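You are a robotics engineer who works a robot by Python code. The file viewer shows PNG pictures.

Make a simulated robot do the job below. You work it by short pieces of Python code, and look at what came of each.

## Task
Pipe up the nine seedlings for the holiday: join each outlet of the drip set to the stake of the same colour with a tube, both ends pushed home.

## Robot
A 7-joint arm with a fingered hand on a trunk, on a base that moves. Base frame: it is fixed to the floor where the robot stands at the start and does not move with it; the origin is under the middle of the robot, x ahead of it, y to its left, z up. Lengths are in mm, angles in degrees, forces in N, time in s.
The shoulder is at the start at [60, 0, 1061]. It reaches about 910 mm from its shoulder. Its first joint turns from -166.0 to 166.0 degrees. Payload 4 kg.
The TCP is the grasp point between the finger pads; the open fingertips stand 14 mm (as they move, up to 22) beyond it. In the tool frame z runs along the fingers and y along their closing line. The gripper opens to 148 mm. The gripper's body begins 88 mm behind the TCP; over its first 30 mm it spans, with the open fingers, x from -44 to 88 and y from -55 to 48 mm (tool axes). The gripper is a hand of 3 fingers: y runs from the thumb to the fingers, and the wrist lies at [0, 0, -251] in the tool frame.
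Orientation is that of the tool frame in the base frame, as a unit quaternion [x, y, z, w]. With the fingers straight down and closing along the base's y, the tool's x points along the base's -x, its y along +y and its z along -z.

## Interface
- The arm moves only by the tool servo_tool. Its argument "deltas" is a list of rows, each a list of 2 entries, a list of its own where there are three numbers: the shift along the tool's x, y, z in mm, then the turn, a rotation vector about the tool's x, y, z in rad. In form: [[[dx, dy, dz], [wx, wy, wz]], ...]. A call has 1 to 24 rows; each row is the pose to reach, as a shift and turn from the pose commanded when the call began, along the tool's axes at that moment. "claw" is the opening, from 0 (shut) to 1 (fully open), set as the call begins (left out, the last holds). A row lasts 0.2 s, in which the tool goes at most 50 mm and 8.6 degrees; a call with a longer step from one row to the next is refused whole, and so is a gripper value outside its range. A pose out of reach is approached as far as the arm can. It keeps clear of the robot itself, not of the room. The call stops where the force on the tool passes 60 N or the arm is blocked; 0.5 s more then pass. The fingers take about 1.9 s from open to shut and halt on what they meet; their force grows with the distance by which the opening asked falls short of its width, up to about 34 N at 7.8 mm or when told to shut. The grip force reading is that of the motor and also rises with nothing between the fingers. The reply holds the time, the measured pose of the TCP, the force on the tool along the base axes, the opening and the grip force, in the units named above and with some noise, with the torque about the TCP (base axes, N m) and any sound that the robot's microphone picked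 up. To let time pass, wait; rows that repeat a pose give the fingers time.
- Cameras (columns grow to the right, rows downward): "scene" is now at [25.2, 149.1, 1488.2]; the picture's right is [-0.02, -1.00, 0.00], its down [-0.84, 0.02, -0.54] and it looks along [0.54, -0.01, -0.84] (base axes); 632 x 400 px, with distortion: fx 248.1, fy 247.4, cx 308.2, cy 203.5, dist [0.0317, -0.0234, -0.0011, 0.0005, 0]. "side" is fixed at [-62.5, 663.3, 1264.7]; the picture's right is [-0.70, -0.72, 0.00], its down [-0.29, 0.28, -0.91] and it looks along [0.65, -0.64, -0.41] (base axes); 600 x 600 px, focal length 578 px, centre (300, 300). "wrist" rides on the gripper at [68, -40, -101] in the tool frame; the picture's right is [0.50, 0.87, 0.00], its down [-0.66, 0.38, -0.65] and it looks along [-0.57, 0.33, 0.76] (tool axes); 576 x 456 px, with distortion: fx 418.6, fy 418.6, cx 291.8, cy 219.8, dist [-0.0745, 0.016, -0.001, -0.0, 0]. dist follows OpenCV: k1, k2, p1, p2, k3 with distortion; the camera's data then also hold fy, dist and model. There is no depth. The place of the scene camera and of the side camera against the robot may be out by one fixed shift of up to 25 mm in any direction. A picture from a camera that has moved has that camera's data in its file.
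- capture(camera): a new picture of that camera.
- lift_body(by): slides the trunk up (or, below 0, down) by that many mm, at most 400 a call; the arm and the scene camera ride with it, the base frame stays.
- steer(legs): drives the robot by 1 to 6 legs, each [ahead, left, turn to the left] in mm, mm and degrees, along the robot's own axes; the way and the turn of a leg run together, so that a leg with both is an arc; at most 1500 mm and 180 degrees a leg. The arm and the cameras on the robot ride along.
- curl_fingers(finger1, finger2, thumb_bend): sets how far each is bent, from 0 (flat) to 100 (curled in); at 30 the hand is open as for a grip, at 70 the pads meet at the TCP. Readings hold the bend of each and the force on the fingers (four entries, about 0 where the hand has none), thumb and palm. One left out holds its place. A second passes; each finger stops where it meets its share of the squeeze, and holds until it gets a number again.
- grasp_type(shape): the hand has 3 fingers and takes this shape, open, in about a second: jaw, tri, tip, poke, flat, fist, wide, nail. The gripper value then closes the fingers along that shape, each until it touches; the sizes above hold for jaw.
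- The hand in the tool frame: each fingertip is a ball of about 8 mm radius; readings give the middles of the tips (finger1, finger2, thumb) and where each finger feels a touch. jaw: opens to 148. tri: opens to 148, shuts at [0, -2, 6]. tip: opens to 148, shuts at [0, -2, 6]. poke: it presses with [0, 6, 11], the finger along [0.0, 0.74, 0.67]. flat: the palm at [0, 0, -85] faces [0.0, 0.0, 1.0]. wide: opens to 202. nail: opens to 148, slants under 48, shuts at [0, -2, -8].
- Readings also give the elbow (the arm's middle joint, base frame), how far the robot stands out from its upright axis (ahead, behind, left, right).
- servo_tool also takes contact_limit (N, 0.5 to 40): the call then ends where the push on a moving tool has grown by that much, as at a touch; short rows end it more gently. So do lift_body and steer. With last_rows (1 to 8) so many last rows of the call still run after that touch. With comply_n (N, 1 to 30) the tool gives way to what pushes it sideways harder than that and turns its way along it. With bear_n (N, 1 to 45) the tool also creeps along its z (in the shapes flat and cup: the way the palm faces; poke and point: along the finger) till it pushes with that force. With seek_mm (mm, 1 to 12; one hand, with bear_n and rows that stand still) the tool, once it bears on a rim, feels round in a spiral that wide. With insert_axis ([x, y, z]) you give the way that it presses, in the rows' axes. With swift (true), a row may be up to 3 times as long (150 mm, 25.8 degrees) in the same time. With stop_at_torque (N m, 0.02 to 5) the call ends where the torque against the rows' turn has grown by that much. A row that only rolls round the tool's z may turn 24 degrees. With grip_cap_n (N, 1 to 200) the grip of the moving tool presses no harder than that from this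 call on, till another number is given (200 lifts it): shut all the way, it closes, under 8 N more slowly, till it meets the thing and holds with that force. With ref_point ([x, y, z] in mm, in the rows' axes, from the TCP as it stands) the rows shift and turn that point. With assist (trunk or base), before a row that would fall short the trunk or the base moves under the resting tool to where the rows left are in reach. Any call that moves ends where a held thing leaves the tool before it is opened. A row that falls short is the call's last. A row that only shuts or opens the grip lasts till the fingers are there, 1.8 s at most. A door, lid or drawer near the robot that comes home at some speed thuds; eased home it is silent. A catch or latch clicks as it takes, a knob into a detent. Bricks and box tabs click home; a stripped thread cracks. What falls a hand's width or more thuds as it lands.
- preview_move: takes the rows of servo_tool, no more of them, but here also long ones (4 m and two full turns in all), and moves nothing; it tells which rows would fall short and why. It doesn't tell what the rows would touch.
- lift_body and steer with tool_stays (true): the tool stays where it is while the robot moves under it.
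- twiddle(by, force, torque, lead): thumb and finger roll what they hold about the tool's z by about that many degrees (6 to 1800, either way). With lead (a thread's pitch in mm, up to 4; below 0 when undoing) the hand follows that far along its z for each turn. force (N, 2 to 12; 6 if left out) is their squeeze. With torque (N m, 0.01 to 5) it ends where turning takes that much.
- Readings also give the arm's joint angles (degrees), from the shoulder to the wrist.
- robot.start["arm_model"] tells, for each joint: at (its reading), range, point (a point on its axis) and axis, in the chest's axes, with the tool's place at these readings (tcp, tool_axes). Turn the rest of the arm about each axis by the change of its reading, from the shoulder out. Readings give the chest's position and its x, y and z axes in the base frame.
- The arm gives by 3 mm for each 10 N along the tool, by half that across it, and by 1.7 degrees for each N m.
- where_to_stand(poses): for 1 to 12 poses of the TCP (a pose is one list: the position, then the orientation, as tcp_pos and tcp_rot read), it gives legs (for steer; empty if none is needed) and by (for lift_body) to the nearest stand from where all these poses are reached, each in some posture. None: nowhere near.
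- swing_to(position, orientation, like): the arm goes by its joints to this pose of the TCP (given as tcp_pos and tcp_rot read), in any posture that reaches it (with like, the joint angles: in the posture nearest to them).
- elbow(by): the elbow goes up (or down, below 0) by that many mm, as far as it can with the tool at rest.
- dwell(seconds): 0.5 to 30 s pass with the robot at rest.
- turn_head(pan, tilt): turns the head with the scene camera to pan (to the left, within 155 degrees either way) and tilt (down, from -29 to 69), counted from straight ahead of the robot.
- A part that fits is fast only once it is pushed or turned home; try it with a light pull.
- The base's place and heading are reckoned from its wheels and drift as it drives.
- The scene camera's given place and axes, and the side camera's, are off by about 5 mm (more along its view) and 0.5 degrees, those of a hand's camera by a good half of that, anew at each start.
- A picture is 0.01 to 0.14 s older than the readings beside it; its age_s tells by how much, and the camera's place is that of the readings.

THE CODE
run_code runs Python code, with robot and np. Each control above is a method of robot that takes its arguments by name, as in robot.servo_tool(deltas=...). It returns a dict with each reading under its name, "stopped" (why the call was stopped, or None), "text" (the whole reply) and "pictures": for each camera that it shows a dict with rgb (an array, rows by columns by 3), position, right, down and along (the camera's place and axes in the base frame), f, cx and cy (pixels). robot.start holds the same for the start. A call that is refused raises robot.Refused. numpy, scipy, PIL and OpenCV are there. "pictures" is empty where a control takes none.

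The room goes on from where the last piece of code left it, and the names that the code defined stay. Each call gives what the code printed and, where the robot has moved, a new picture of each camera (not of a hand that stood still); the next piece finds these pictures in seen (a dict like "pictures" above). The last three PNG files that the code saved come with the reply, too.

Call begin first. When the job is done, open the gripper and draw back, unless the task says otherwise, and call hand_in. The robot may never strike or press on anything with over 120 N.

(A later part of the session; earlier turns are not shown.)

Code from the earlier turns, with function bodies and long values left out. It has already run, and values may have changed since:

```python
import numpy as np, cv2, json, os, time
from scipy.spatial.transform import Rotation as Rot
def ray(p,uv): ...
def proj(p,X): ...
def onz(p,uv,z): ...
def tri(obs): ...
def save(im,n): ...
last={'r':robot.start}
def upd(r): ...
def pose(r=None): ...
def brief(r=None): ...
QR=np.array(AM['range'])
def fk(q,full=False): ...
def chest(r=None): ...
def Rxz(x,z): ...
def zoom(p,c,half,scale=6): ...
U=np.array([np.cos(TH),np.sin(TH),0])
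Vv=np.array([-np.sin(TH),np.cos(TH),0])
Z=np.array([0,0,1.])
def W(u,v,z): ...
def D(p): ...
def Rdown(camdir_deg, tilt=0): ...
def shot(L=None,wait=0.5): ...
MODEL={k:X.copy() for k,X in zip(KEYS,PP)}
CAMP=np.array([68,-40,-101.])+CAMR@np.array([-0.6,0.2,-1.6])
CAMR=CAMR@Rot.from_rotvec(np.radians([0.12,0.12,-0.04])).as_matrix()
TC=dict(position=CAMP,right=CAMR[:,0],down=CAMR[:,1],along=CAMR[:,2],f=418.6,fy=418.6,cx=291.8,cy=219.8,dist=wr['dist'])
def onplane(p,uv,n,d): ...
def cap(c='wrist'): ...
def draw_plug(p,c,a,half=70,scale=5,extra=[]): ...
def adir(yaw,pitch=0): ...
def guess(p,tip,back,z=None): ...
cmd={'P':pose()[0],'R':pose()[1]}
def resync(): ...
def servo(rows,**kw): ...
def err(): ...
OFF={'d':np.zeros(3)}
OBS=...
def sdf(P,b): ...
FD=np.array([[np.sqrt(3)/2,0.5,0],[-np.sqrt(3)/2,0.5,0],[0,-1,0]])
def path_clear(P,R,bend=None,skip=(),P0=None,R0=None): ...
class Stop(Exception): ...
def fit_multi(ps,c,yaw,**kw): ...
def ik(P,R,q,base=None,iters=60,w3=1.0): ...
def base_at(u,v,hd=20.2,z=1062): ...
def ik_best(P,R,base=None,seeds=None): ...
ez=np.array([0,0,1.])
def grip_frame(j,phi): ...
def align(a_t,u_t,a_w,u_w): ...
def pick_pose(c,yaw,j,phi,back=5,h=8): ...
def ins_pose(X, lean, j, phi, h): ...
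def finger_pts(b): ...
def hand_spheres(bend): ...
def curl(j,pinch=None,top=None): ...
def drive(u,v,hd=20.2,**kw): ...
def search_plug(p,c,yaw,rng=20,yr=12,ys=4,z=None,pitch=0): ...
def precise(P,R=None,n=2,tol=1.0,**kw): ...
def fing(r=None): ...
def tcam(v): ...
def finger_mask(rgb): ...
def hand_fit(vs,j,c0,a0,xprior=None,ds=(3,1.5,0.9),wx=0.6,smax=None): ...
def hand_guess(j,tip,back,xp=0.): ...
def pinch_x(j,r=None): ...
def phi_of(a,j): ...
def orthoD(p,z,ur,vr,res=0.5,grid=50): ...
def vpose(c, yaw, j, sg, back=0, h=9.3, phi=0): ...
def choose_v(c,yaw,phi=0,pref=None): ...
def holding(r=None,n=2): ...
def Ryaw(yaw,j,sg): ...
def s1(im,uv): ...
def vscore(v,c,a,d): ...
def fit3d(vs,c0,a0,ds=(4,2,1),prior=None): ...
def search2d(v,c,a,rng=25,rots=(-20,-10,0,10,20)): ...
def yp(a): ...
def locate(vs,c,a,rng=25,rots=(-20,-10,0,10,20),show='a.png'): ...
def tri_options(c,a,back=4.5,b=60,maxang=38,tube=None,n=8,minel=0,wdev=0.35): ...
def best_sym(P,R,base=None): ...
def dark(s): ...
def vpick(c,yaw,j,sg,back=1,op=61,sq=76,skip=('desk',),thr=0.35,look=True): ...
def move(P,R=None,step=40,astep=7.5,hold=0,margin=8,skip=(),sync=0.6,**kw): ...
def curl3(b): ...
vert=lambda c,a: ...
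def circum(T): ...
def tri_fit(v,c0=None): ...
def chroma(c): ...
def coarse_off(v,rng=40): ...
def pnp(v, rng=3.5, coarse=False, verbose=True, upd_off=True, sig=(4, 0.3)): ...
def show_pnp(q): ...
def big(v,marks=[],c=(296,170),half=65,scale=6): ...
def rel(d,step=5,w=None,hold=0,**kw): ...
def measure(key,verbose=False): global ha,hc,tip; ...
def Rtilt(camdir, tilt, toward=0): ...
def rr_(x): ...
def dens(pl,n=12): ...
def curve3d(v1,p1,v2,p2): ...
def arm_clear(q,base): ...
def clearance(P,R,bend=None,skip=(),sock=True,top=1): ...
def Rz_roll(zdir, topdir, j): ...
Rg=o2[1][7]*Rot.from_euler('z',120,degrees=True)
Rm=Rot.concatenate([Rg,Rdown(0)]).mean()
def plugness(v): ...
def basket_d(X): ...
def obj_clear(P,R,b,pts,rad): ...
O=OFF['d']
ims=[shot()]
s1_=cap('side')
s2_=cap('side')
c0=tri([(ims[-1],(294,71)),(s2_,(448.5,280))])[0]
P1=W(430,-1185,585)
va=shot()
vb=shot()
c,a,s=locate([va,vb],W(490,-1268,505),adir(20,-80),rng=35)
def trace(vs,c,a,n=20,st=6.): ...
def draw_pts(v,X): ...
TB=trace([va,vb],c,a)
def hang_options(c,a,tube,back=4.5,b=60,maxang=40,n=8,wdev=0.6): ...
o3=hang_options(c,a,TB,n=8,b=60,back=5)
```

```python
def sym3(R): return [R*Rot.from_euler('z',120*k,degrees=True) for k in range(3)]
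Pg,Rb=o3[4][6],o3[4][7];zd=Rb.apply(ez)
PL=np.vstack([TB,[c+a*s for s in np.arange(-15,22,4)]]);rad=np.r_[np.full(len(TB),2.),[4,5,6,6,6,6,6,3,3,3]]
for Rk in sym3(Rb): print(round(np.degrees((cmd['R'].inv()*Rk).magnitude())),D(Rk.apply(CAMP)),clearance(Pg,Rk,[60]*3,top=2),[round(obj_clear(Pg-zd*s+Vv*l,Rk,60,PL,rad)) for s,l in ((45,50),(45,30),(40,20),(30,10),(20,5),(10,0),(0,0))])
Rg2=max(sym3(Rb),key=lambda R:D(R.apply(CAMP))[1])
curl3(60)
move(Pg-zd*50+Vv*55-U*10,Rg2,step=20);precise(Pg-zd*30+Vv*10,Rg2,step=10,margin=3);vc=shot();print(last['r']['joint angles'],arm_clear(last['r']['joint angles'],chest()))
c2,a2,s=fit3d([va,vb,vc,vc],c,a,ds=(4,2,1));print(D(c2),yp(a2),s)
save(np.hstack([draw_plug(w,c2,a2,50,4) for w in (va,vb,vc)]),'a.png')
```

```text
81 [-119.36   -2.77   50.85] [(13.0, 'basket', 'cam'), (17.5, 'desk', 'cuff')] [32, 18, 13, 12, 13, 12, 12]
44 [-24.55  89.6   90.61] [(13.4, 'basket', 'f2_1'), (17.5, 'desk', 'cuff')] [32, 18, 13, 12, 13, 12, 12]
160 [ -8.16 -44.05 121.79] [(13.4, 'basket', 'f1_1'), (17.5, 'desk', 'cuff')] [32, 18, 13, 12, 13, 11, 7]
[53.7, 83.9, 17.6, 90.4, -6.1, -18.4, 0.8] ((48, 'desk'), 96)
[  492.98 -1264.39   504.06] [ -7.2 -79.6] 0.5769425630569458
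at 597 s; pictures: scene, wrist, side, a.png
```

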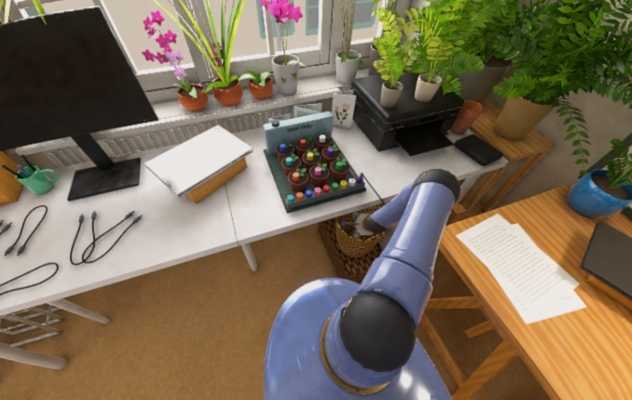

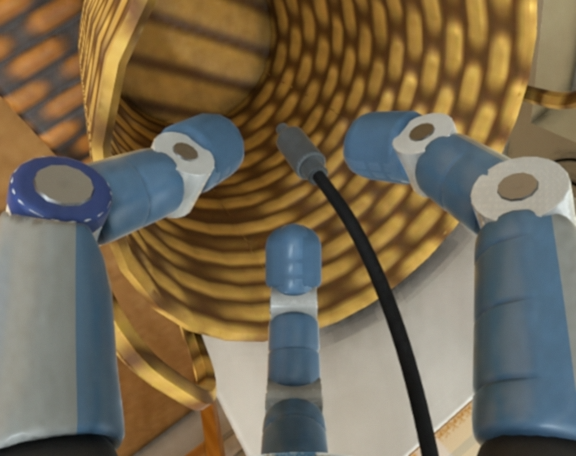

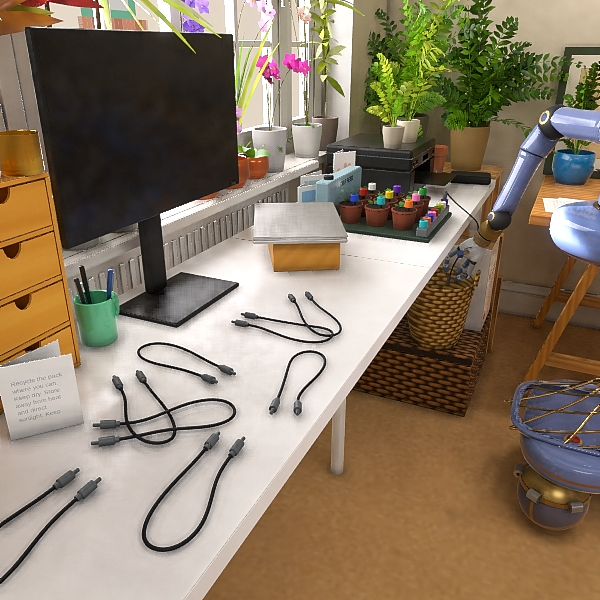

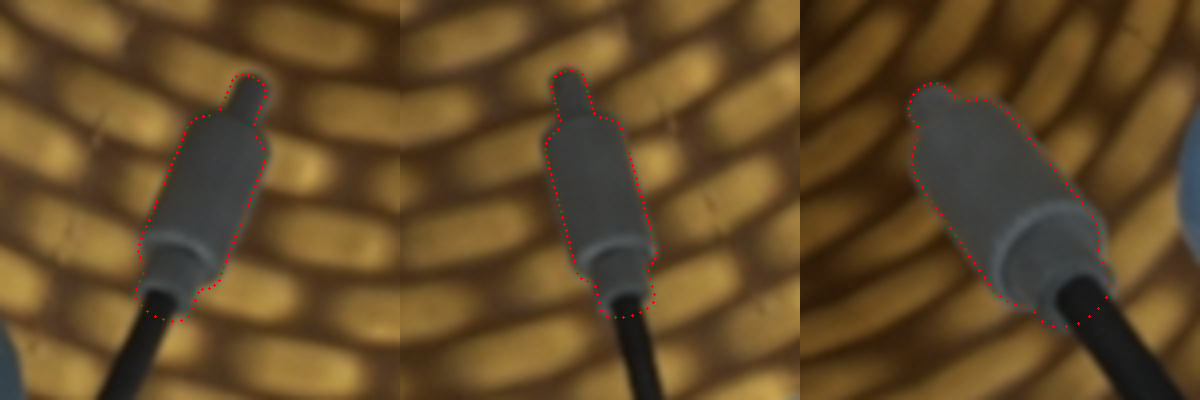

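```python
import time, inspect
print(D(pose()[0]), D(c2), yp(a2))
```

```text
[  472.41 -1247.45   540.6 ] [  492.98 -1264.39   504.06] [ -7.2 -79.6]
at 597 s; pictures: none, as the robot has not moved
```

```python
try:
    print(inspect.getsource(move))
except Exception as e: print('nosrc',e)
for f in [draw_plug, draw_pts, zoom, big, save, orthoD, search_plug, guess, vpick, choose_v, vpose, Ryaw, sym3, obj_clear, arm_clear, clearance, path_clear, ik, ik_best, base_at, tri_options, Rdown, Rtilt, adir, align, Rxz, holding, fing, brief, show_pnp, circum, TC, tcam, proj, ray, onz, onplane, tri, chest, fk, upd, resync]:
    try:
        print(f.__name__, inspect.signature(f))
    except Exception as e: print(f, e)
v=cap()
print(type(v), list(v.keys()) if isinstance(v,dict) else None)
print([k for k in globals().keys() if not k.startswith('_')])
```

```text
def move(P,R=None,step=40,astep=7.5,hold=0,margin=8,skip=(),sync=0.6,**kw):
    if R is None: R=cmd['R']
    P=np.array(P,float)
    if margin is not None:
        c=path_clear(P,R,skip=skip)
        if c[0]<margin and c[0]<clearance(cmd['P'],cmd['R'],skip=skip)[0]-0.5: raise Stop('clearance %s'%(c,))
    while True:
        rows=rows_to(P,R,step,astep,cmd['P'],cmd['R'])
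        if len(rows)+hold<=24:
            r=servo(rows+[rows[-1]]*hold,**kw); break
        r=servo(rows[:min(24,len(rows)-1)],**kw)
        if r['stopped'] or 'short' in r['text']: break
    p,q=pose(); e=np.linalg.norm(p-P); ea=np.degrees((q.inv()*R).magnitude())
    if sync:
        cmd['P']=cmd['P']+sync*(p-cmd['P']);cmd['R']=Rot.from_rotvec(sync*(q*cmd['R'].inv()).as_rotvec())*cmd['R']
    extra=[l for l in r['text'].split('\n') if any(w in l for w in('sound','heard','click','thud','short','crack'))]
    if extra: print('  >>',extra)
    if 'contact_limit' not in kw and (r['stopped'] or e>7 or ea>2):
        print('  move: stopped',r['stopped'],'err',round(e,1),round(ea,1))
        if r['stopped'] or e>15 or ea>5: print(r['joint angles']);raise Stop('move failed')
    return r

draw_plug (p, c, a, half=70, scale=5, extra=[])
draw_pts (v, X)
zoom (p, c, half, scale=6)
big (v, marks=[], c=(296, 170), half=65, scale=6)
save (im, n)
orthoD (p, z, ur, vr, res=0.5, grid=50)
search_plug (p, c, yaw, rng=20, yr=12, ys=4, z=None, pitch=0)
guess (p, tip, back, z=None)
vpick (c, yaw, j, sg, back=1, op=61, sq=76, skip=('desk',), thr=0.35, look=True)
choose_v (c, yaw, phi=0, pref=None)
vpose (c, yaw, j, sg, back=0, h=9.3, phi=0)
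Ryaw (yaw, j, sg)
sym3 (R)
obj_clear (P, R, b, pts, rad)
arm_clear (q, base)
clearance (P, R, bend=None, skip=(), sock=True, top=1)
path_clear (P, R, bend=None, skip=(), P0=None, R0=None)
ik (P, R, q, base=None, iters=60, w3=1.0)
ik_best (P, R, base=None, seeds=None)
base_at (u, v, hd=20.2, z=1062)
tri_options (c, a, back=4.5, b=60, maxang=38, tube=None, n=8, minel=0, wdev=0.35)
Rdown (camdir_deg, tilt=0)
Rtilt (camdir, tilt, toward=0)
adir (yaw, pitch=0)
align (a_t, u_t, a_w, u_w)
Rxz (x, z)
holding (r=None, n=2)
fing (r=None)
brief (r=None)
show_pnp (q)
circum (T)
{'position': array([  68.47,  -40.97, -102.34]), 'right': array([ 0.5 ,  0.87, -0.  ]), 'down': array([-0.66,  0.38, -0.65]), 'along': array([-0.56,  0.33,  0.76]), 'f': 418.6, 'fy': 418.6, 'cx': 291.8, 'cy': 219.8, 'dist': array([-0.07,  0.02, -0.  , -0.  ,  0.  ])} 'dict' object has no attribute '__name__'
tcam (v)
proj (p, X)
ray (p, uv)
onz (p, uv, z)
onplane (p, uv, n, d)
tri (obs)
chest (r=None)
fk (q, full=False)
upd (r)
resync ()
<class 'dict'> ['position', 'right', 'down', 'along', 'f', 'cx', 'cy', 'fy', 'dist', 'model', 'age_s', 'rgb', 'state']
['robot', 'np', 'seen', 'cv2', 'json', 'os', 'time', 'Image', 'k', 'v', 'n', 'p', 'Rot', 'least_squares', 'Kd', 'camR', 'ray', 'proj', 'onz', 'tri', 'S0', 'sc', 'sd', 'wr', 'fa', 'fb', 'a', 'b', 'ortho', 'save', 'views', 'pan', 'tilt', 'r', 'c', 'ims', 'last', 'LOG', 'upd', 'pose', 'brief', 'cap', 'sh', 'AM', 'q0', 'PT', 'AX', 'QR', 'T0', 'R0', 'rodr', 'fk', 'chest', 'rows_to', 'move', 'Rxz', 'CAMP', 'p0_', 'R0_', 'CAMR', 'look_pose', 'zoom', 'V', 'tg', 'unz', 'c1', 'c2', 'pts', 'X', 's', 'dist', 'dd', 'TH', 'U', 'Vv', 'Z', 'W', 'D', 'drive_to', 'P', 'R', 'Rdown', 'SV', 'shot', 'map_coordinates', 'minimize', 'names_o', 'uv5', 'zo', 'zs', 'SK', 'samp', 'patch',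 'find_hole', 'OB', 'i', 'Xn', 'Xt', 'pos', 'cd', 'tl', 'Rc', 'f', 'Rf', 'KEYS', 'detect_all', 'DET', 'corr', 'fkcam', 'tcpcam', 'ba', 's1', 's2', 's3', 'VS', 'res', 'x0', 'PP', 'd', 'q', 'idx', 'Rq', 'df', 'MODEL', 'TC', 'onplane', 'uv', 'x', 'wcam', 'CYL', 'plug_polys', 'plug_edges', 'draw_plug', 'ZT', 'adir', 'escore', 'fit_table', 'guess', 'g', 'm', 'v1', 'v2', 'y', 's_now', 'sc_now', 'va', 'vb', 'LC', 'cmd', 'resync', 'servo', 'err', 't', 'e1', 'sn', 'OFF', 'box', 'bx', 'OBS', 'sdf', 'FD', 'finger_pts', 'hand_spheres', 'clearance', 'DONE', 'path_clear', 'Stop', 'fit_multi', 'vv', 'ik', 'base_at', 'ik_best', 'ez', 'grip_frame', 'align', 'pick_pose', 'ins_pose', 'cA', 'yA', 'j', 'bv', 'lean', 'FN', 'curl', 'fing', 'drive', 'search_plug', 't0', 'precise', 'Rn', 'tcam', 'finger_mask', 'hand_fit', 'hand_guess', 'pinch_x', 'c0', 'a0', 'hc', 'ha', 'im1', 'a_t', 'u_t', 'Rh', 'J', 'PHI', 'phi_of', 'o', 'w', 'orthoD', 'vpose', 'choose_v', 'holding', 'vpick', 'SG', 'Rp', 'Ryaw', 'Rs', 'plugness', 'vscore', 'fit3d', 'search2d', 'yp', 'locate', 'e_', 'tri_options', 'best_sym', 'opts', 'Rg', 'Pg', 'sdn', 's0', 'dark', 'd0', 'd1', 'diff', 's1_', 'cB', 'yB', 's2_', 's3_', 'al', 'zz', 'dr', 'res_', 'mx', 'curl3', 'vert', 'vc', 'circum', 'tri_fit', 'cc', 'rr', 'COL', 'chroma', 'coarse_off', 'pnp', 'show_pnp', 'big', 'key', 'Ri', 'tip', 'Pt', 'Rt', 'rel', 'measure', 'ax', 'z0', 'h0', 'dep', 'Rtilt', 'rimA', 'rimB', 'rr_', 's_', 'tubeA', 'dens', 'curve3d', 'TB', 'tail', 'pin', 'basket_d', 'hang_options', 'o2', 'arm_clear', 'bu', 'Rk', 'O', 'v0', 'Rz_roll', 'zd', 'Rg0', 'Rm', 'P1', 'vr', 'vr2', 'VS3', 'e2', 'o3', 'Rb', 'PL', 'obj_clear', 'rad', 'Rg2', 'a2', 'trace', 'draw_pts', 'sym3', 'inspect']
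at 597 s; pictures: none, as the robot has not moved
```

```python
Pg=c2-a2*5-Rg2.apply(6*ez)
print(D(Pg), np.degrees(np.arccos(Rg2.apply(ez)@a2)))
r=move(Pg,Rg2,step=3,margin=1,contact_limit=2)
brief();fing()
v=shot()
c3,a3,s=fit3d([v,va,vb] if False else [v],c2,a2,ds=(2,1),prior=lambda c,a:0.004*(np.linalg.norm(c-c2)/3)**2+0.004*(np.degrees(np.arccos(min(1,a@a2)))/3)**2)
P,R=pose();print(R.inv().apply(c3-P),R.inv().apply(a3),s)
save(draw_plug(v,c3,a3,110,3),'a.png')
```

```text
[  489.11 -1263.44   514.12] 20.687299161748093
t 599.4 pos [894.8, -1016.1, 514.0] rot [0.837, 0.478, 0.241, 0.114] F [0.1, 0.0, 0.1] w 31.1 gf 0.0 stop None
  bend [60.0, 60.0, 60.0] tips [[23.3, 12.8, 6.0], [-23.1, 12.9, 5.9], [-0.3, -27.0, 6.3]] touch None ff [0.0, 0.0, 0.0, 0.0, 0.0, 0.0] F [0.1, 0.0, 0.1] gf 0.0
[-1.39 -0.74 10.74] [-0.19 -0.31  0.93] 0.5569872365475997
at 600 s; pictures: scene, wrist, side, a.png
```

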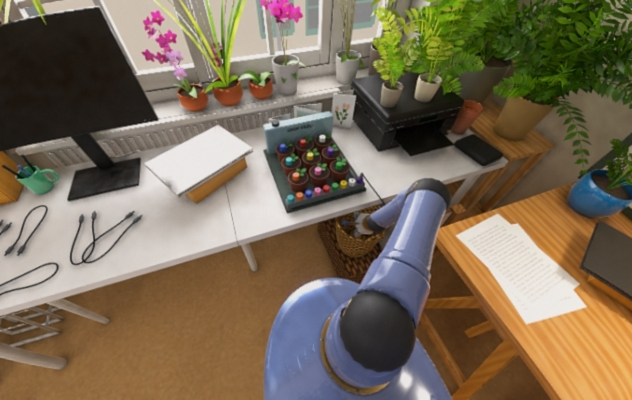

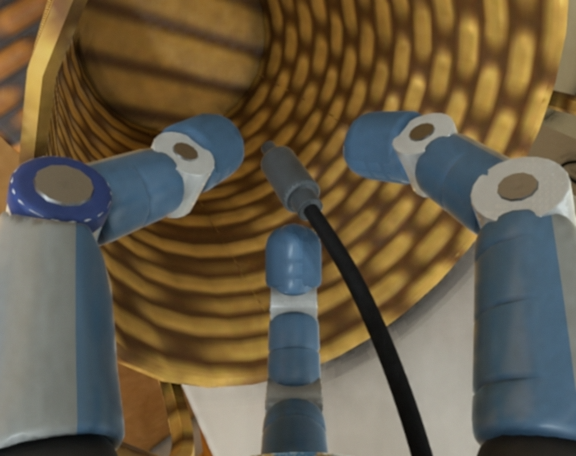

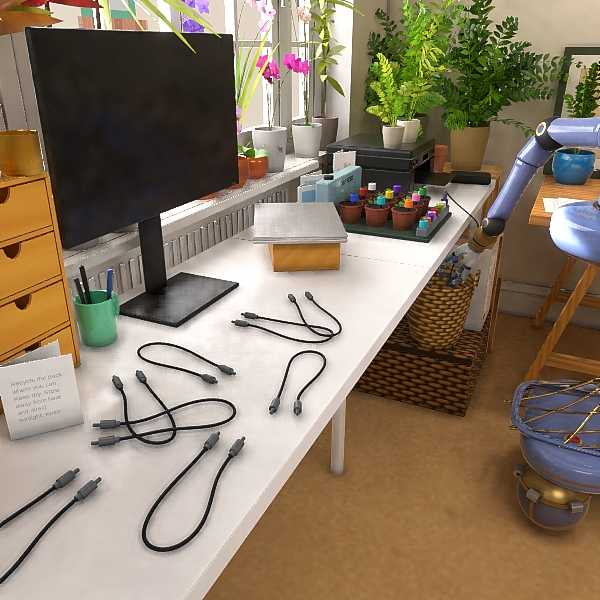

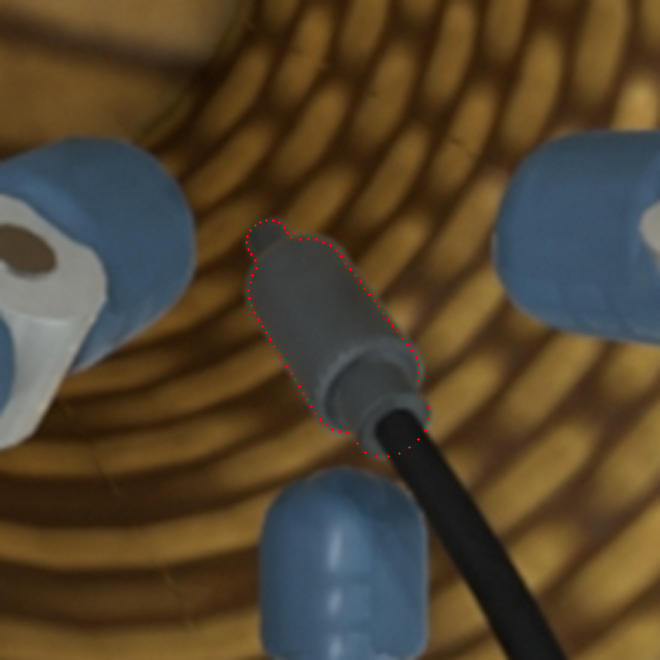

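```python
ims=[]
for b in (64,66.5,68.5,70,71.5):
    curl3(b);fing()
    ims.append(big(cap(),scale=3))
save(np.hstack(ims),'a.png')
v=shot();hc,ha,s,cc,rr=tri_fit(v);print(hc,ha,s,cc,rr)
save(draw_plug(tcam(v),hc,ha,90,4),'b.png')
```

```text
bend [64.0, 64.0, 64.0] tips [[15.5, 9.5, 5.5], [-17.0, 10.2, 4.5], [0.1, -19.8, 5.8]] touch None ff [0.1, 0.0, 0.0, 0.0, 0.1, 0.0] F [-0.4, -0.3, -0.4] gf 0.0
  bend [66.0, 66.0, 66.0] tips [[13.7, 7.8, 6.5], [-13.2, 7.8, 5.5], [0.0, -14.1, 5.5]] touch None ff [0.0, 0.0, 0.0, 0.1, 0.0, 0.0] F [-0.9, 0.4, 0.4] gf 0.1
  bend [68.0, 67.0, 67.0] tips [[9.6, 6.0, 5.9], [-11.0, 6.8, 6.3], [0.1, -12.2, 6.1]] touch [[5.0, 3.5, 5.6], [-7.8, 2.6, 6.0], [-0.5, -6.3, 7.7]] ff [5.1, 5.0, 0.0, 0.0, 4.0, 0.0] F [0.1, 0.1, 0.7] gf 6.6
  bend [67.0, 65.0, 69.0] tips [[11.4, 4.7, 8.5], [-12.0, 6.9, 8.6], [0.7, -11.6, 7.0]] touch [[5.0, 4.0, 6.4], [-7.5, 4.0, 7.5], [-1.3, -5.2, 7.0]] ff [4.6, 4.1, 0.0, 0.0, 2.7, 0.0] F [0.0, -0.2, -0.2] gf 5.8
  bend [67.0, 64.0, 70.0] tips [[11.0, 7.5, 7.9], [-13.3, 9.5, 10.7], [-0.5, -5.8, 5.7]] touch [[5.5, 6.3, 7.0], [-7.7, 8.9, 8.4], [-1.3, -1.0, 8.3]] ff [4.0, 5.2, 0.0, 0.0, 7.2, 0.0] F [-0.3, 0.3, 0.6] gf 8.1
[-2.37  5.59 11.99] [-0.01  0.    1.  ] 0.249179107851904 [-1.31  6.52] 12.35118721582743
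at 606 s; pictures: scene, wrist, side, a.png, b.png
```

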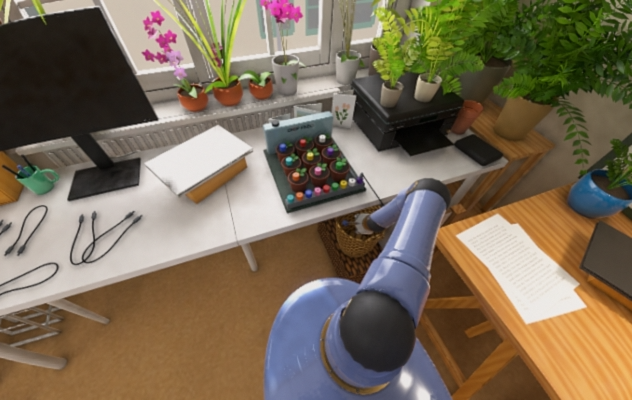

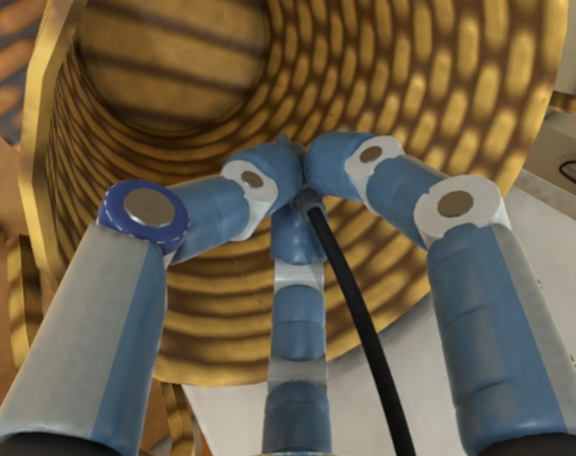

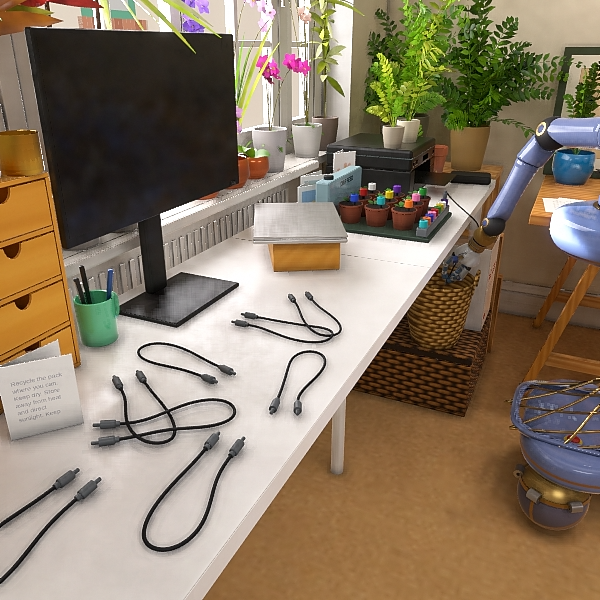

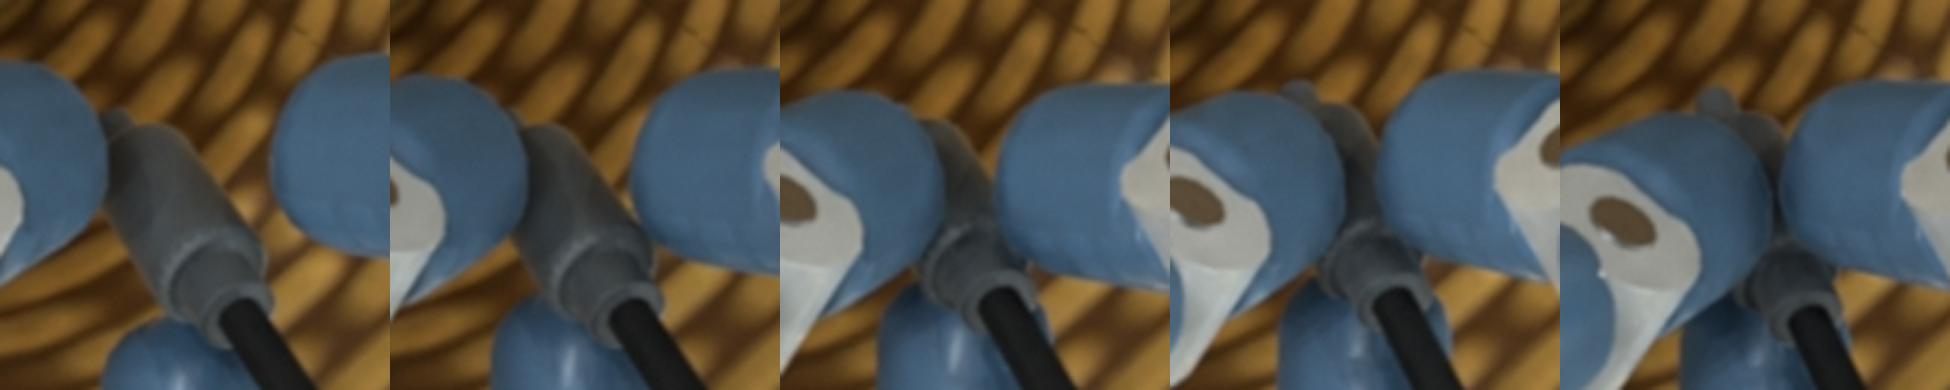

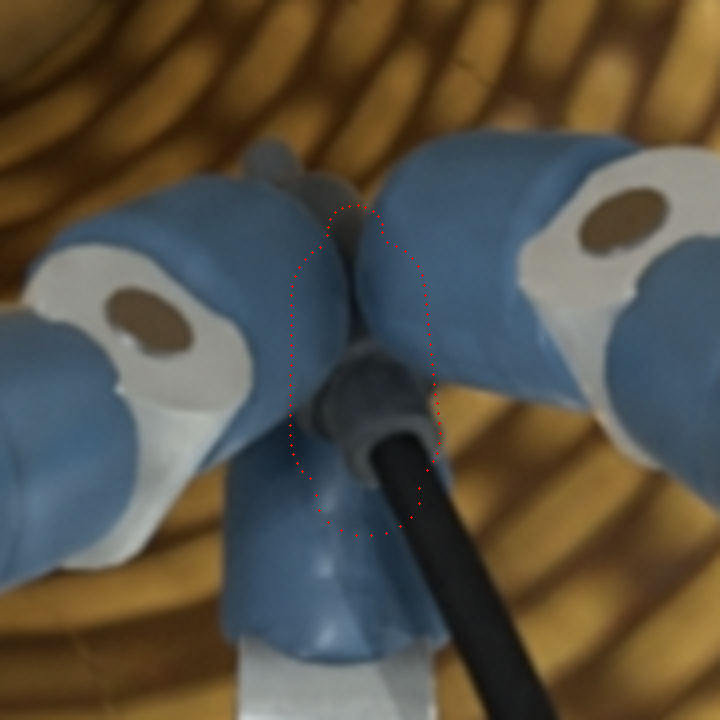

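```python
q=tcam(v)
a0=np.array([-0.19,-0.31,0.93])
best=None
for c0 in ([-1.4,-0.7,10.7],[-2,2,14],[-3,0,16]):
    f=fit3d([q],np.array(c0,float),a0,ds=(2,1),prior=lambda c,a:0.002*(np.degrees(np.arccos(min(1,a@a0/np.linalg.norm(a0))))/8)**2+0.002*(np.linalg.norm(c-c0)/4)**2);print(f)
    if best is None or f[2]>best[2]: best=f
save(draw_plug(q,best[0],best[1],90,4),'b.png')
```

```text
(array([-1.42, -0.16, 11.96]), array([-0.16, -0.36,  0.92]), np.float64(0.28380285135695266))
(array([-2.81,  1.53, 12.87]), array([-0.19, -0.3 ,  0.94]), np.float64(0.2799332571398006))
(array([-2.61, -0.71, 16.11]), array([-0.23, -0.34,  0.91]), np.float64(0.28103154023082544))
at 606 s; pictures: b.png
```

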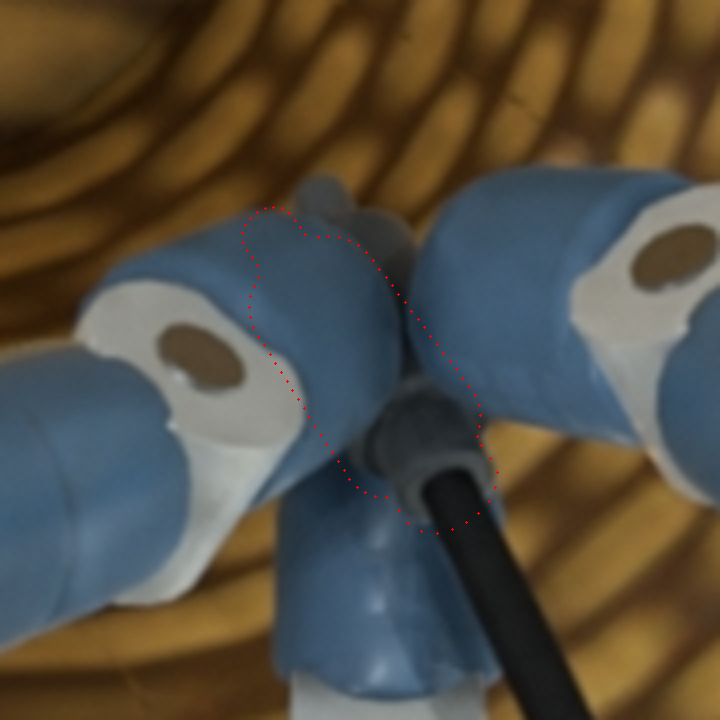

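```python
curl3(66);curl3(61);upd(robot.dwell(seconds=3))
v=shot();P,R=pose()
c3,a3,s=fit3d([v],c2,a2,ds=(2,1),prior=lambda c,a:0.004*(np.linalg.norm(c-c2)/3)**2+0.004*(np.degrees(np.arccos(min(1,a@a2)))/3)**2)
print(R.inv().apply(c3-P),R.inv().apply(a3),s)
rel(Rg2.apply(ez)*1.5)
ims=[big(v,scale=3)]
for b in (65,67,68.5):
    curl3(b);fing()
ims.append(big(cap(),scale=3))
for i in range(3):
    upd(robot.dwell(seconds=8));fing();ims.append(big(cap(),scale=3))
save(np.hstack(ims),'a.png')
```

```text
[ 2.22 -5.42 10.82] [-0.18 -0.3   0.94] 0.544385520917373
  bend [65.0, 65.0, 65.0] tips [[14.2, 10.1, 6.1], [-16.4, 9.1, 6.7], [-0.2, -16.6, 6.0]] touch None ff [0.1, 0.0, 0.0, 0.1, 0.0, 0.0] F [-0.7, 0.0, -0.4] gf 0.1
  bend [67.0, 67.0, 67.0] tips [[11.8, 6.9, 6.3], [-11.4, 7.4, 6.2], [0.9, -13.7, 6.1]] touch None ff [0.1, 0.0, 0.0, 0.1, 0.1, 0.0] F [0.1, 1.0, 0.5] gf 0.1
  bend [68.0, 68.0, 67.0] tips [[10.1, 6.4, 6.2], [-9.9, 5.3, 5.6], [0.2, -12.3, 4.8]] touch [[5.4, 3.9, 6.4], [-6.9, 3.2, 6.2], [-0.5, -5.8, 6.7]] ff [1.8, 2.1, 0.1, 0.0, 1.5, 0.1] F [1.1, -0.5, 0.3] gf 2.4
  bend [68.0, 68.0, 67.0] tips [[10.1, 6.4, 6.2], [-9.9, 5.3, 5.6], [0.3, -12.2, 6.2]] touch [[5.0, 4.0, 5.6], [-6.9, 4.9, 6.4], [0.4, -4.8, 7.1]] ff [2.3, 2.1, 0.0, 0.0, 2.1, 0.0] F [0.1, 0.1, 0.4] gf 3.8
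  bend [68.0, 68.0, 67.0] tips [[10.1, 6.4, 6.2], [-9.9, 5.3, 5.6], [0.3, -12.2, 6.2]] touch [[4.3, 4.3, 6.3], [-6.8, 4.0, 6.1], [0.3, -4.8, 6.8]] ff [2.2, 2.2, 0.0, 0.0, 2.1, 0.0] F [0.5, -0.2, 0.2] gf 2.9
  bend [68.0, 68.0, 67.0] tips [[10.1, 6.4, 6.2], [-9.9, 5.3, 5.6], [0.3, -12.2, 6.2]] touch [[4.5, 4.0, 6.3], [-6.0, 4.0, 6.7], [-0.2, -5.9, 7.0]] ff [2.3, 2.2, 0.0, 0.0, 2.0, 0.1] F [0.8, 0.3, 0.1] gf 2.8
at 639 s; pictures: scene, wrist, side, a.png
```

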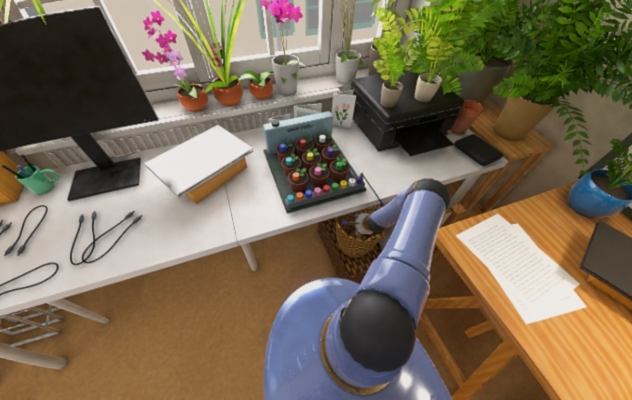

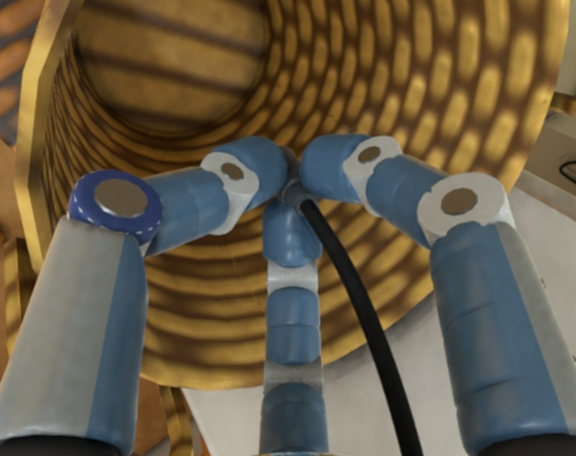

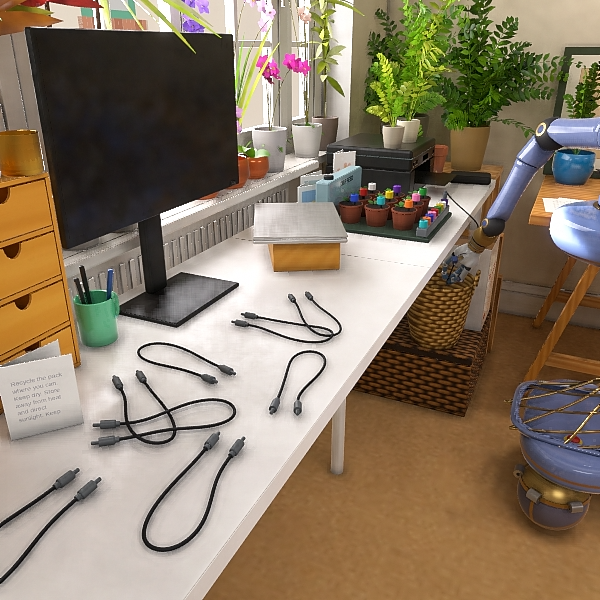

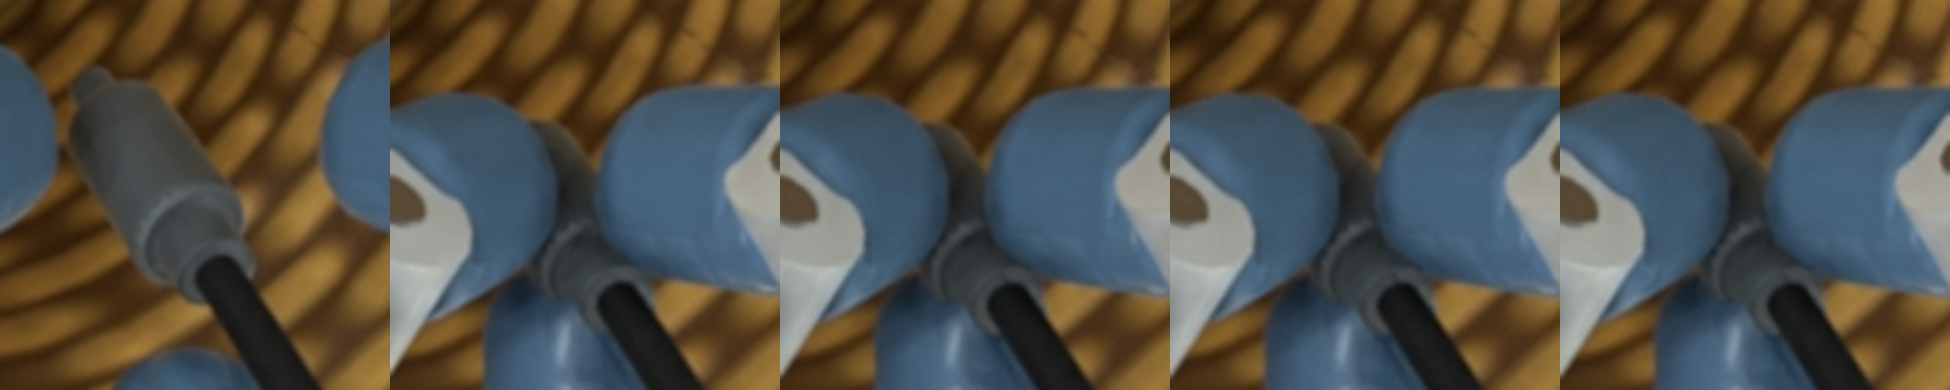

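```python
Z0=[[0,0,0],[0,0,0]]
ims=[]
for capn in (6,10,14):
    servo([Z0]*3,claw=0,grip_cap_n=capn);fing();ims.append(big(cap(),scale=3))
for i in range(2):
    upd(robot.dwell(seconds=5));fing();ims.append(big(cap(),scale=3))
save(np.hstack(ims),'a.png')
```

```text
bend [69.0, 69.0, 67.0] tips [[9.0, 5.2, 5.9], [-9.9, 5.3, 5.6], [0.0, -11.4, 4.0]] touch [[6.1, 4.0, 6.3], [-7.0, 4.1, 6.4], [0.4, -5.5, 7.2]] ff [5.2, 5.2, 0.1, 0.1, 4.7, 0.0] F [-0.1, -0.3, -0.3] gf 6.3
  bend [69.0, 69.0, 67.0] tips [[8.8, 5.9, 5.5], [-9.6, 4.2, 5.1], [0.0, -11.4, 4.0]] touch [[6.5, 3.6, 6.0], [-6.9, 3.8, 6.1], [0.1, -4.9, 5.0]] ff [8.6, 8.6, 0.0, 0.1, 7.8, 0.0] F [0.2, 0.2, 0.9] gf 10.1
  bend [69.0, 69.0, 68.0] tips [[8.8, 5.9, 5.5], [-8.5, 4.8, 4.7], [-0.3, -10.0, 5.5]] touch [[6.2, 3.8, 6.4], [-7.7, 3.0, 5.1], [-0.2, -5.2, 6.1]] ff [11.2, 11.6, 0.0, 0.0, 10.6, 0.0] F [-0.3, 0.6, -0.3] gf 14.7
  bend [69.0, 69.0, 68.0] tips [[8.8, 5.9, 5.5], [-8.5, 4.8, 4.7], [-0.3, -10.0, 5.5]] touch [[6.8, 2.8, 5.9], [-7.6, 3.4, 4.5], [0.2, -4.6, 6.1]] ff [11.2, 11.7, 0.1, 0.0, 10.6, 0.0] F [-0.2, -0.1, -0.1] gf 13.8
  bend [69.0, 69.0, 68.0] tips [[8.8, 5.9, 5.5], [-8.5, 4.8, 4.7], [-0.3, -10.0, 5.5]] touch [[5.9, 2.9, 6.2], [-7.6, 3.3, 5.9], [0.2, -5.4, 6.4]] ff [11.1, 11.6, 0.0, 0.0, 10.7, 0.0] F [0.2, -0.5, -0.8] gf 14.1
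at 652 s; pictures: scene, wrist, side, a.png
```

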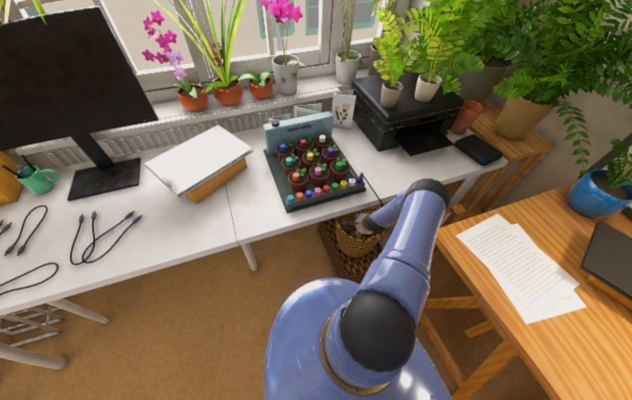

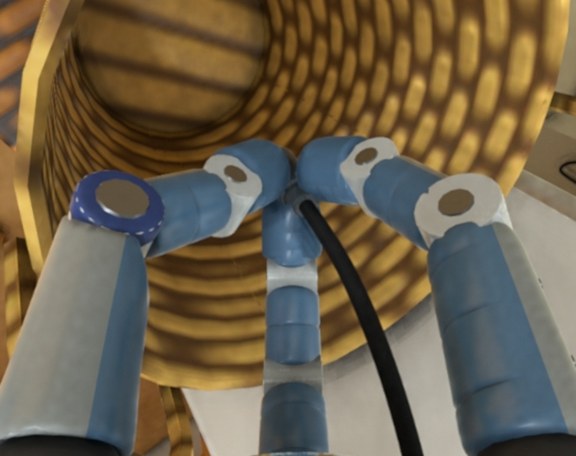

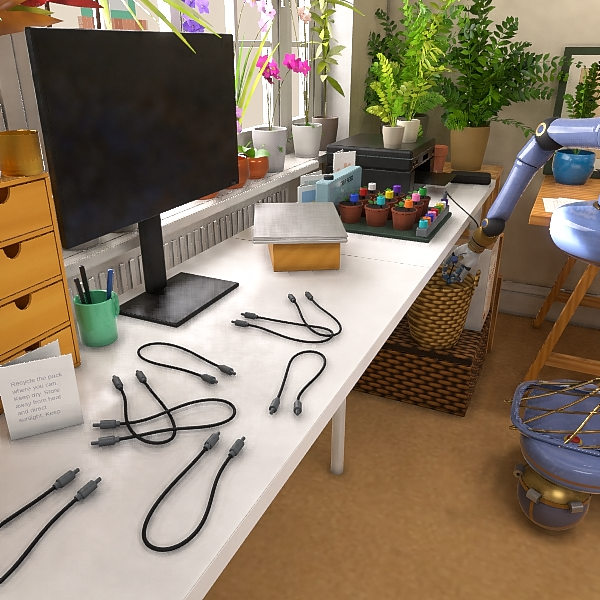

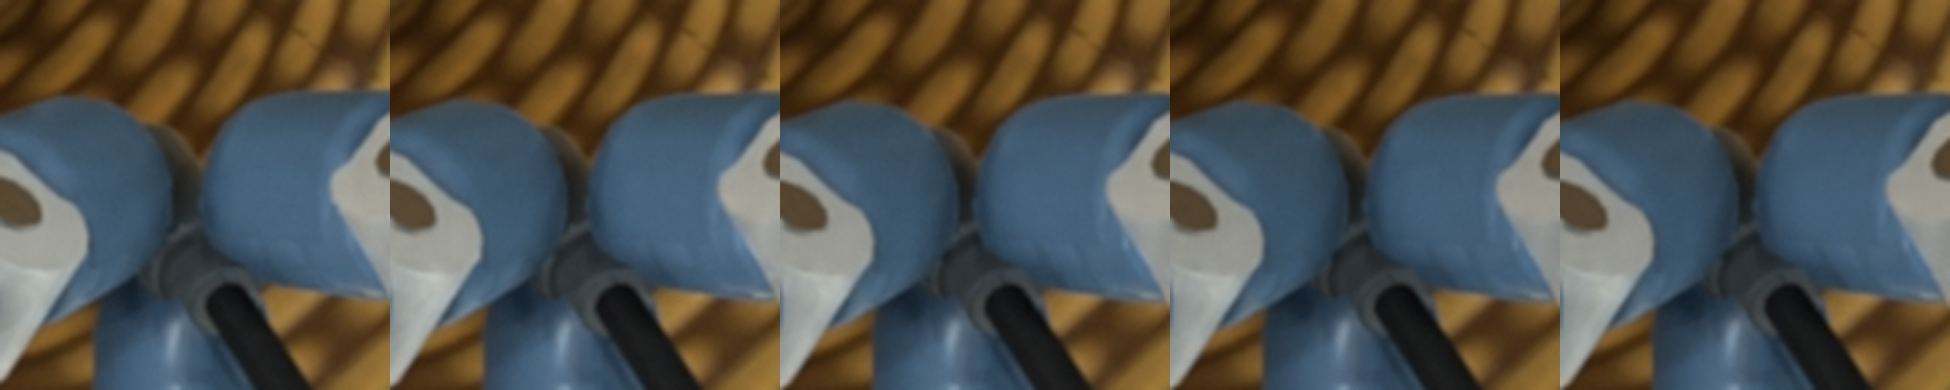

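```python
servo([Z0]*3,claw=0,grip_cap_n=6);fing()
P,R=pose();print(D(P),'z',yp(R.apply(ez)),'y',yp(R.apply([0,1,0])),'cam',yp(R.apply(CAMR[:,2])))
print(QR, last['r']['joint angles'])
print({k:D(MODEL[k]).round(1) for k in MODEL})
for cd in range(-180,180,30):
    Rr=Rdown(cd);Pp=MODEL['s_purple']+OFF['d']+Z*22
    print(cd,'gap',yp(Rr.apply([0,1,0]))[0].round(),clearance(Pp,Rr,[68]*3,skip=['s_purple']),ik_best(Pp,Rr)[:2])
print(OBS['tank'],OBS['pots'],OBS['printer'],OBS['plants'],OBS['sill'])
```

```text
bend [69.0, 69.0, 67.0] tips [[9.6, 5.3, 5.5], [-10.1, 4.9, 5.7], [0.6, -11.7, 5.5]] touch [[5.0, 2.7, 6.2], [-7.0, 3.2, 5.7], [0.8, -5.7, 6.4]] ff [6.3, 6.3, 0.0, 0.0, 5.5, 0.0] F [-0.9, 0.7, 0.5] gf 6.6
[  488.98 -1263.24   512.4 ] z [-15.8 -59.1] y [-55.   24.9] cam [-77.9 -42.7]
[[-164.  164.]
 [ -84.  118.]
 [-147.  147.]
 [   2.  147.]
 [-164.  164.]
 [-115.  115.]
 [-172.  172.]] [52.8, 89.6, 18.0, 80.4, -6.8, -14.2, 1.0]
{'o_purple': array([  534. , -1232. ,   793.7]), 'o_white': array([  533.7, -1197.1,   793.7]), 'o_yellow': array([  533.4, -1162.1,   794. ]), 'o_green': array([  533.2, -1127.2,   794.2]), 'o_red': array([  532.9, -1092.3,   793.9]), 'o_pink': array([  532.6, -1057.4,   794. ]), 'o_blue': array([  532.4, -1022.5,   793.9]), 'o_orange': array([ 532.2, -987.6,  793.8]), 'o_cyan': array([ 531.9, -952.6,  793.5]), 's_green': array([  592.3, -1165.6,   838.1]), 's_pink': array([  591.6, -1079.9,   837.9]), 's_orange': array([ 591.2, -994. ,  837.6]), 's_purple': array([  678. , -1165. ,   837.8]), 's_yellow': array([  677.5, -1079.3,   837.7]), 's_cyan': array([ 677. , -993.3,  837.3]), 's_white': array([  764.1, -1164.6,   837.6]), 's_red': array([  763.2, -1078.6,   837.6]), 's_blue': array([ 762.8, -992.7,  837.3])}
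-180 gap -120.0 (33.8, 'pots', 'f0_2') []
-150 gap -90.0 (33.8, 'pots', 'f0_2') []
-120 gap -60.0 (33.8, 'pots', 'f0_2') []
-90 gap -30.0 (33.8, 'pots', 'f0_2') []
-60 gap 0.0 (33.8, 'pots', 'f0_2') []
-30 gap 30.0 (33.8, 'pots', 'f0_2') []
0 gap 60.0 (33.8, 'pots', 'f0_2') []
30 gap 90.0 (33.8, 'pots', 'f0_2') []
60 gap 120.0 (33.8, 'pots', 'f0_2') []
90 gap 150.0 (33.8, 'pots', 'f0_2') []
120 gap 180.0 (33.8, 'pots', 'f0_2') []
150 gap -150.0 (33.8, 'pots', 'f0_2') []
{'c': array([  861. , -1081.5,   807.5]), 'h': array([ 29. , 166.5,  77.5]), 'yaw': np.float64(0.0)} {'c': array([  687.5, -1091. ,   771. ]), 'h': array([127.5, 129. ,  41. ]), 'yaw': np.float64(0.0)} {'c': array([  872.5, -1655. ,   822.5]), 'h': array([187.5, 245. ,  92.5]), 'yaw': np.float64(0.0)} {'c': array([  850., -1635.,  1130.]), 'h': array([210., 265., 170.]), 'yaw': np.float64(0.0)} {'c': array([1180., -650., 1115.]), 'h': array([ 120., 1350.,  385.]), 'yaw': np.float64(0.0)}
at 653 s; pictures: scene, wrist, side
```

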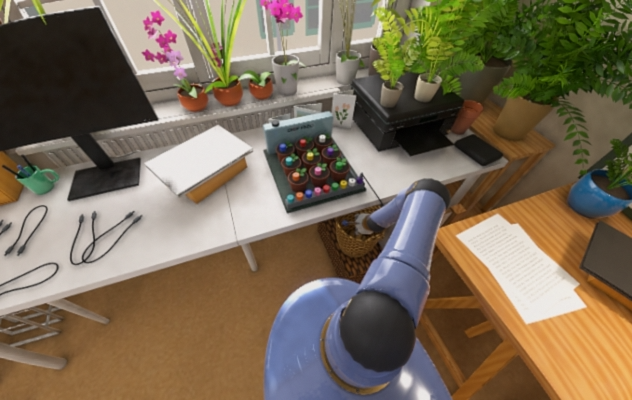

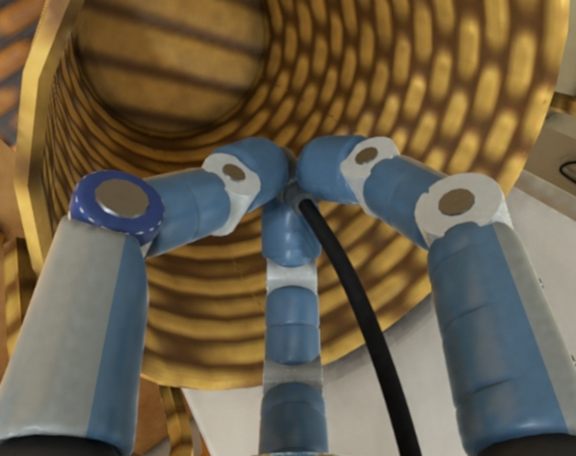

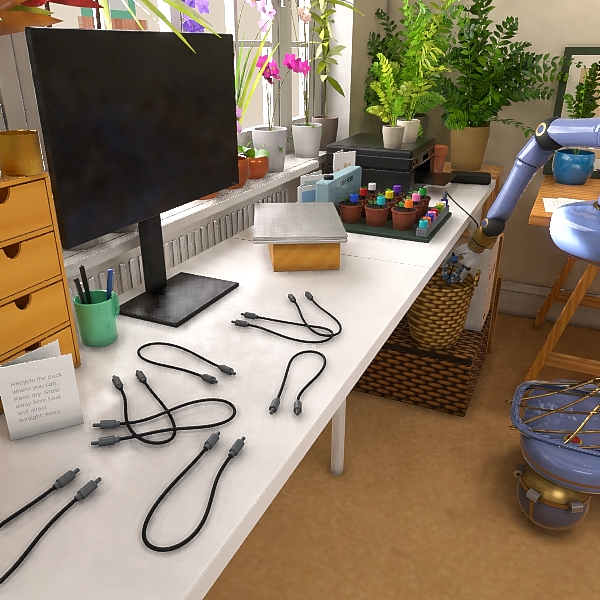

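```python
from scipy.spatial.transform import Slerp
def slerp(R0,R1,t): return Rot.from_rotvec(t*(R1*R0.inv()).as_rotvec())*R0
def WO(u,v,z): return W(u,v,z)+OFF['d']
R0=cmd['R'];R1=Rdown(-105)
ims=[]
move(WO(430,-1268,545),R0,step=15);ims.append(cap()['rgb'])
move(WO(385,-1272,630),slerp(R0,R1,0.4),step=15);ims.append(cap()['rgb'])
move(WO(380,-1275,730),slerp(R0,R1,0.8),step=15);ims.append(cap()['rgb'])
move(WO(385,-1280,830),R1,step=15);fing();print(last['r']['joint angles'])
save(np.hstack(ims),'a.png')
print(last['r']['text'])
```

```text
Traceback (most recent call last):
  File "code100", line 6, in <module>
    move(WO(430,-1268,545),R0,step=15);ims.append(cap()['rgb'])
    ~~~~^^^^^^^^^^^^^^^^^^^^^^^^^^^^^^
  File "code51", line 28, in move
    if c[0]<margin and c[0]<clearance(cmd['P'],cmd['R'],skip=skip)[0]-0.5: raise Stop('clearance %s'%(c,))
                                                                           ^^^^^^^^^^^^^^^^^^^^^^^^^^^^^^^
Stop: clearance (-11.3, 'basket', 'f2_2')
at 653 s; pictures: none, as the robot has not moved
```

```python
zd=R0.apply(ez);P0=cmd['P']
for d in (20,40,60,80,100,130):
    print(d,D(P0-zd*d-OFF['d']),clearance(P0-zd*d,R0,top=2))
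```

```text
20 [  485.36 -1258.56   529.92] [(18.9, 'basket', 'f2_0'), (19.0, 'desk', 'cuff')]
40 [  475.46 -1255.77   547.07] [(17.1, 'desk', 'palm'), (20.2, 'basket', 'f2_1')]
60 [  465.56 -1252.98   564.22] [(11.0, 'desk', 'palm'), (25.6, 'basket', 'f2_2')]
80 [  455.67 -1250.19   581.38] [(11.1, 'desk', 'palm'), (32.4, 'basket', 'f2_2')]
100 [  445.77 -1247.39   598.53] [(14.8, 'desk', 'cam'), (42.8, 'basket', 'f2_2')]
130 [  430.93 -1243.21   624.26] [(11.1, 'desk', 'f0_0'), (66.1, 'basket', 'f2_2')]
at 653 s; pictures: none, as the robot has not moved
```

```python
ims=[]
move(WO(468,-1260,548),R0,step=15);
move(WO(425,-1262,585),R0,step=15);ims.append(cap()['rgb'])
move(WO(385,-1272,640),slerp(R0,R1,0.4),step=15);ims.append(cap()['rgb'])
move(WO(375,-1275,730),slerp(R0,R1,0.8),step=15);ims.append(cap()['rgb'])
move(WO(385,-1280,830),R1,step=15);fing();print(last['r']['joint angles'])
save(np.hstack(ims),'a.png')
print(last['r']['text'])
```

```text
bend [69.0, 69.0, 68.0] tips [[8.4, 4.5, 4.8], [-10.1, 4.9, 5.7], [0.2, -10.5, 5.6]] touch [[6.5, 3.2, 7.3], [-7.0, 4.1, 6.5], [0.1, -4.8, 6.6]] ff [4.5, 5.0, 0.0, 0.0, 4.4, 0.0] F [0.1, 0.4, -0.9] gf 6.0
[46.0, 39.8, 4.8, 97.7, -5.2, 42.8, 6.2]
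time_s: 661.0
tcp_pos: [798.7, -1072.2, 828.9]
tcp_rot: [0.842, 0.54, -0.003, 0.002]
contact_force: [0.1, 0.4, -0.9]
moment: [0.01, 0.01, 0.0]
gripper_width: 7.8
gripper_force: 6.0
shape: tri
bend: [69.0, 69.0, 68.0]
finger forces: [4.5, 5.0, 0.0, 0.0, 4.4, 0.0]
fingertips: [[8.4, 4.5, 4.8], [-10.1, 4.9, 5.7], [0.2, -10.5, 5.6]]
touch: [[6.5, 3.2, 7.3], [-7.0, 4.1, 6.5], [0.1, -4.8, 6.6]]
joint angles: [46.0, 39.8, 4.8, 97.7, -5.2, 42.8, 6.2]
elbow: [566.2, -985.1, 1293.0]
joints allow a turn about the tool's z of: [210.0, -220.0]
trunk travel left (down, up): [-492.0, 98.0]
robot x, y, heading: [293.5, -902.6, 19.9]
stands out: [479.0, 341.0, 315.0, 386.0]
chest position: [292.1, -905.4, 1057.0]
chest axes: [[0.9396, 0.3423, 0.0], [-0.3423, 0.9396, 0.0001], [0.0, -0.0001, 1.0]]
head pan, tilt: [-19.9, 52.0]
at 661 s; pictures: scene, wrist, side, a.png
```

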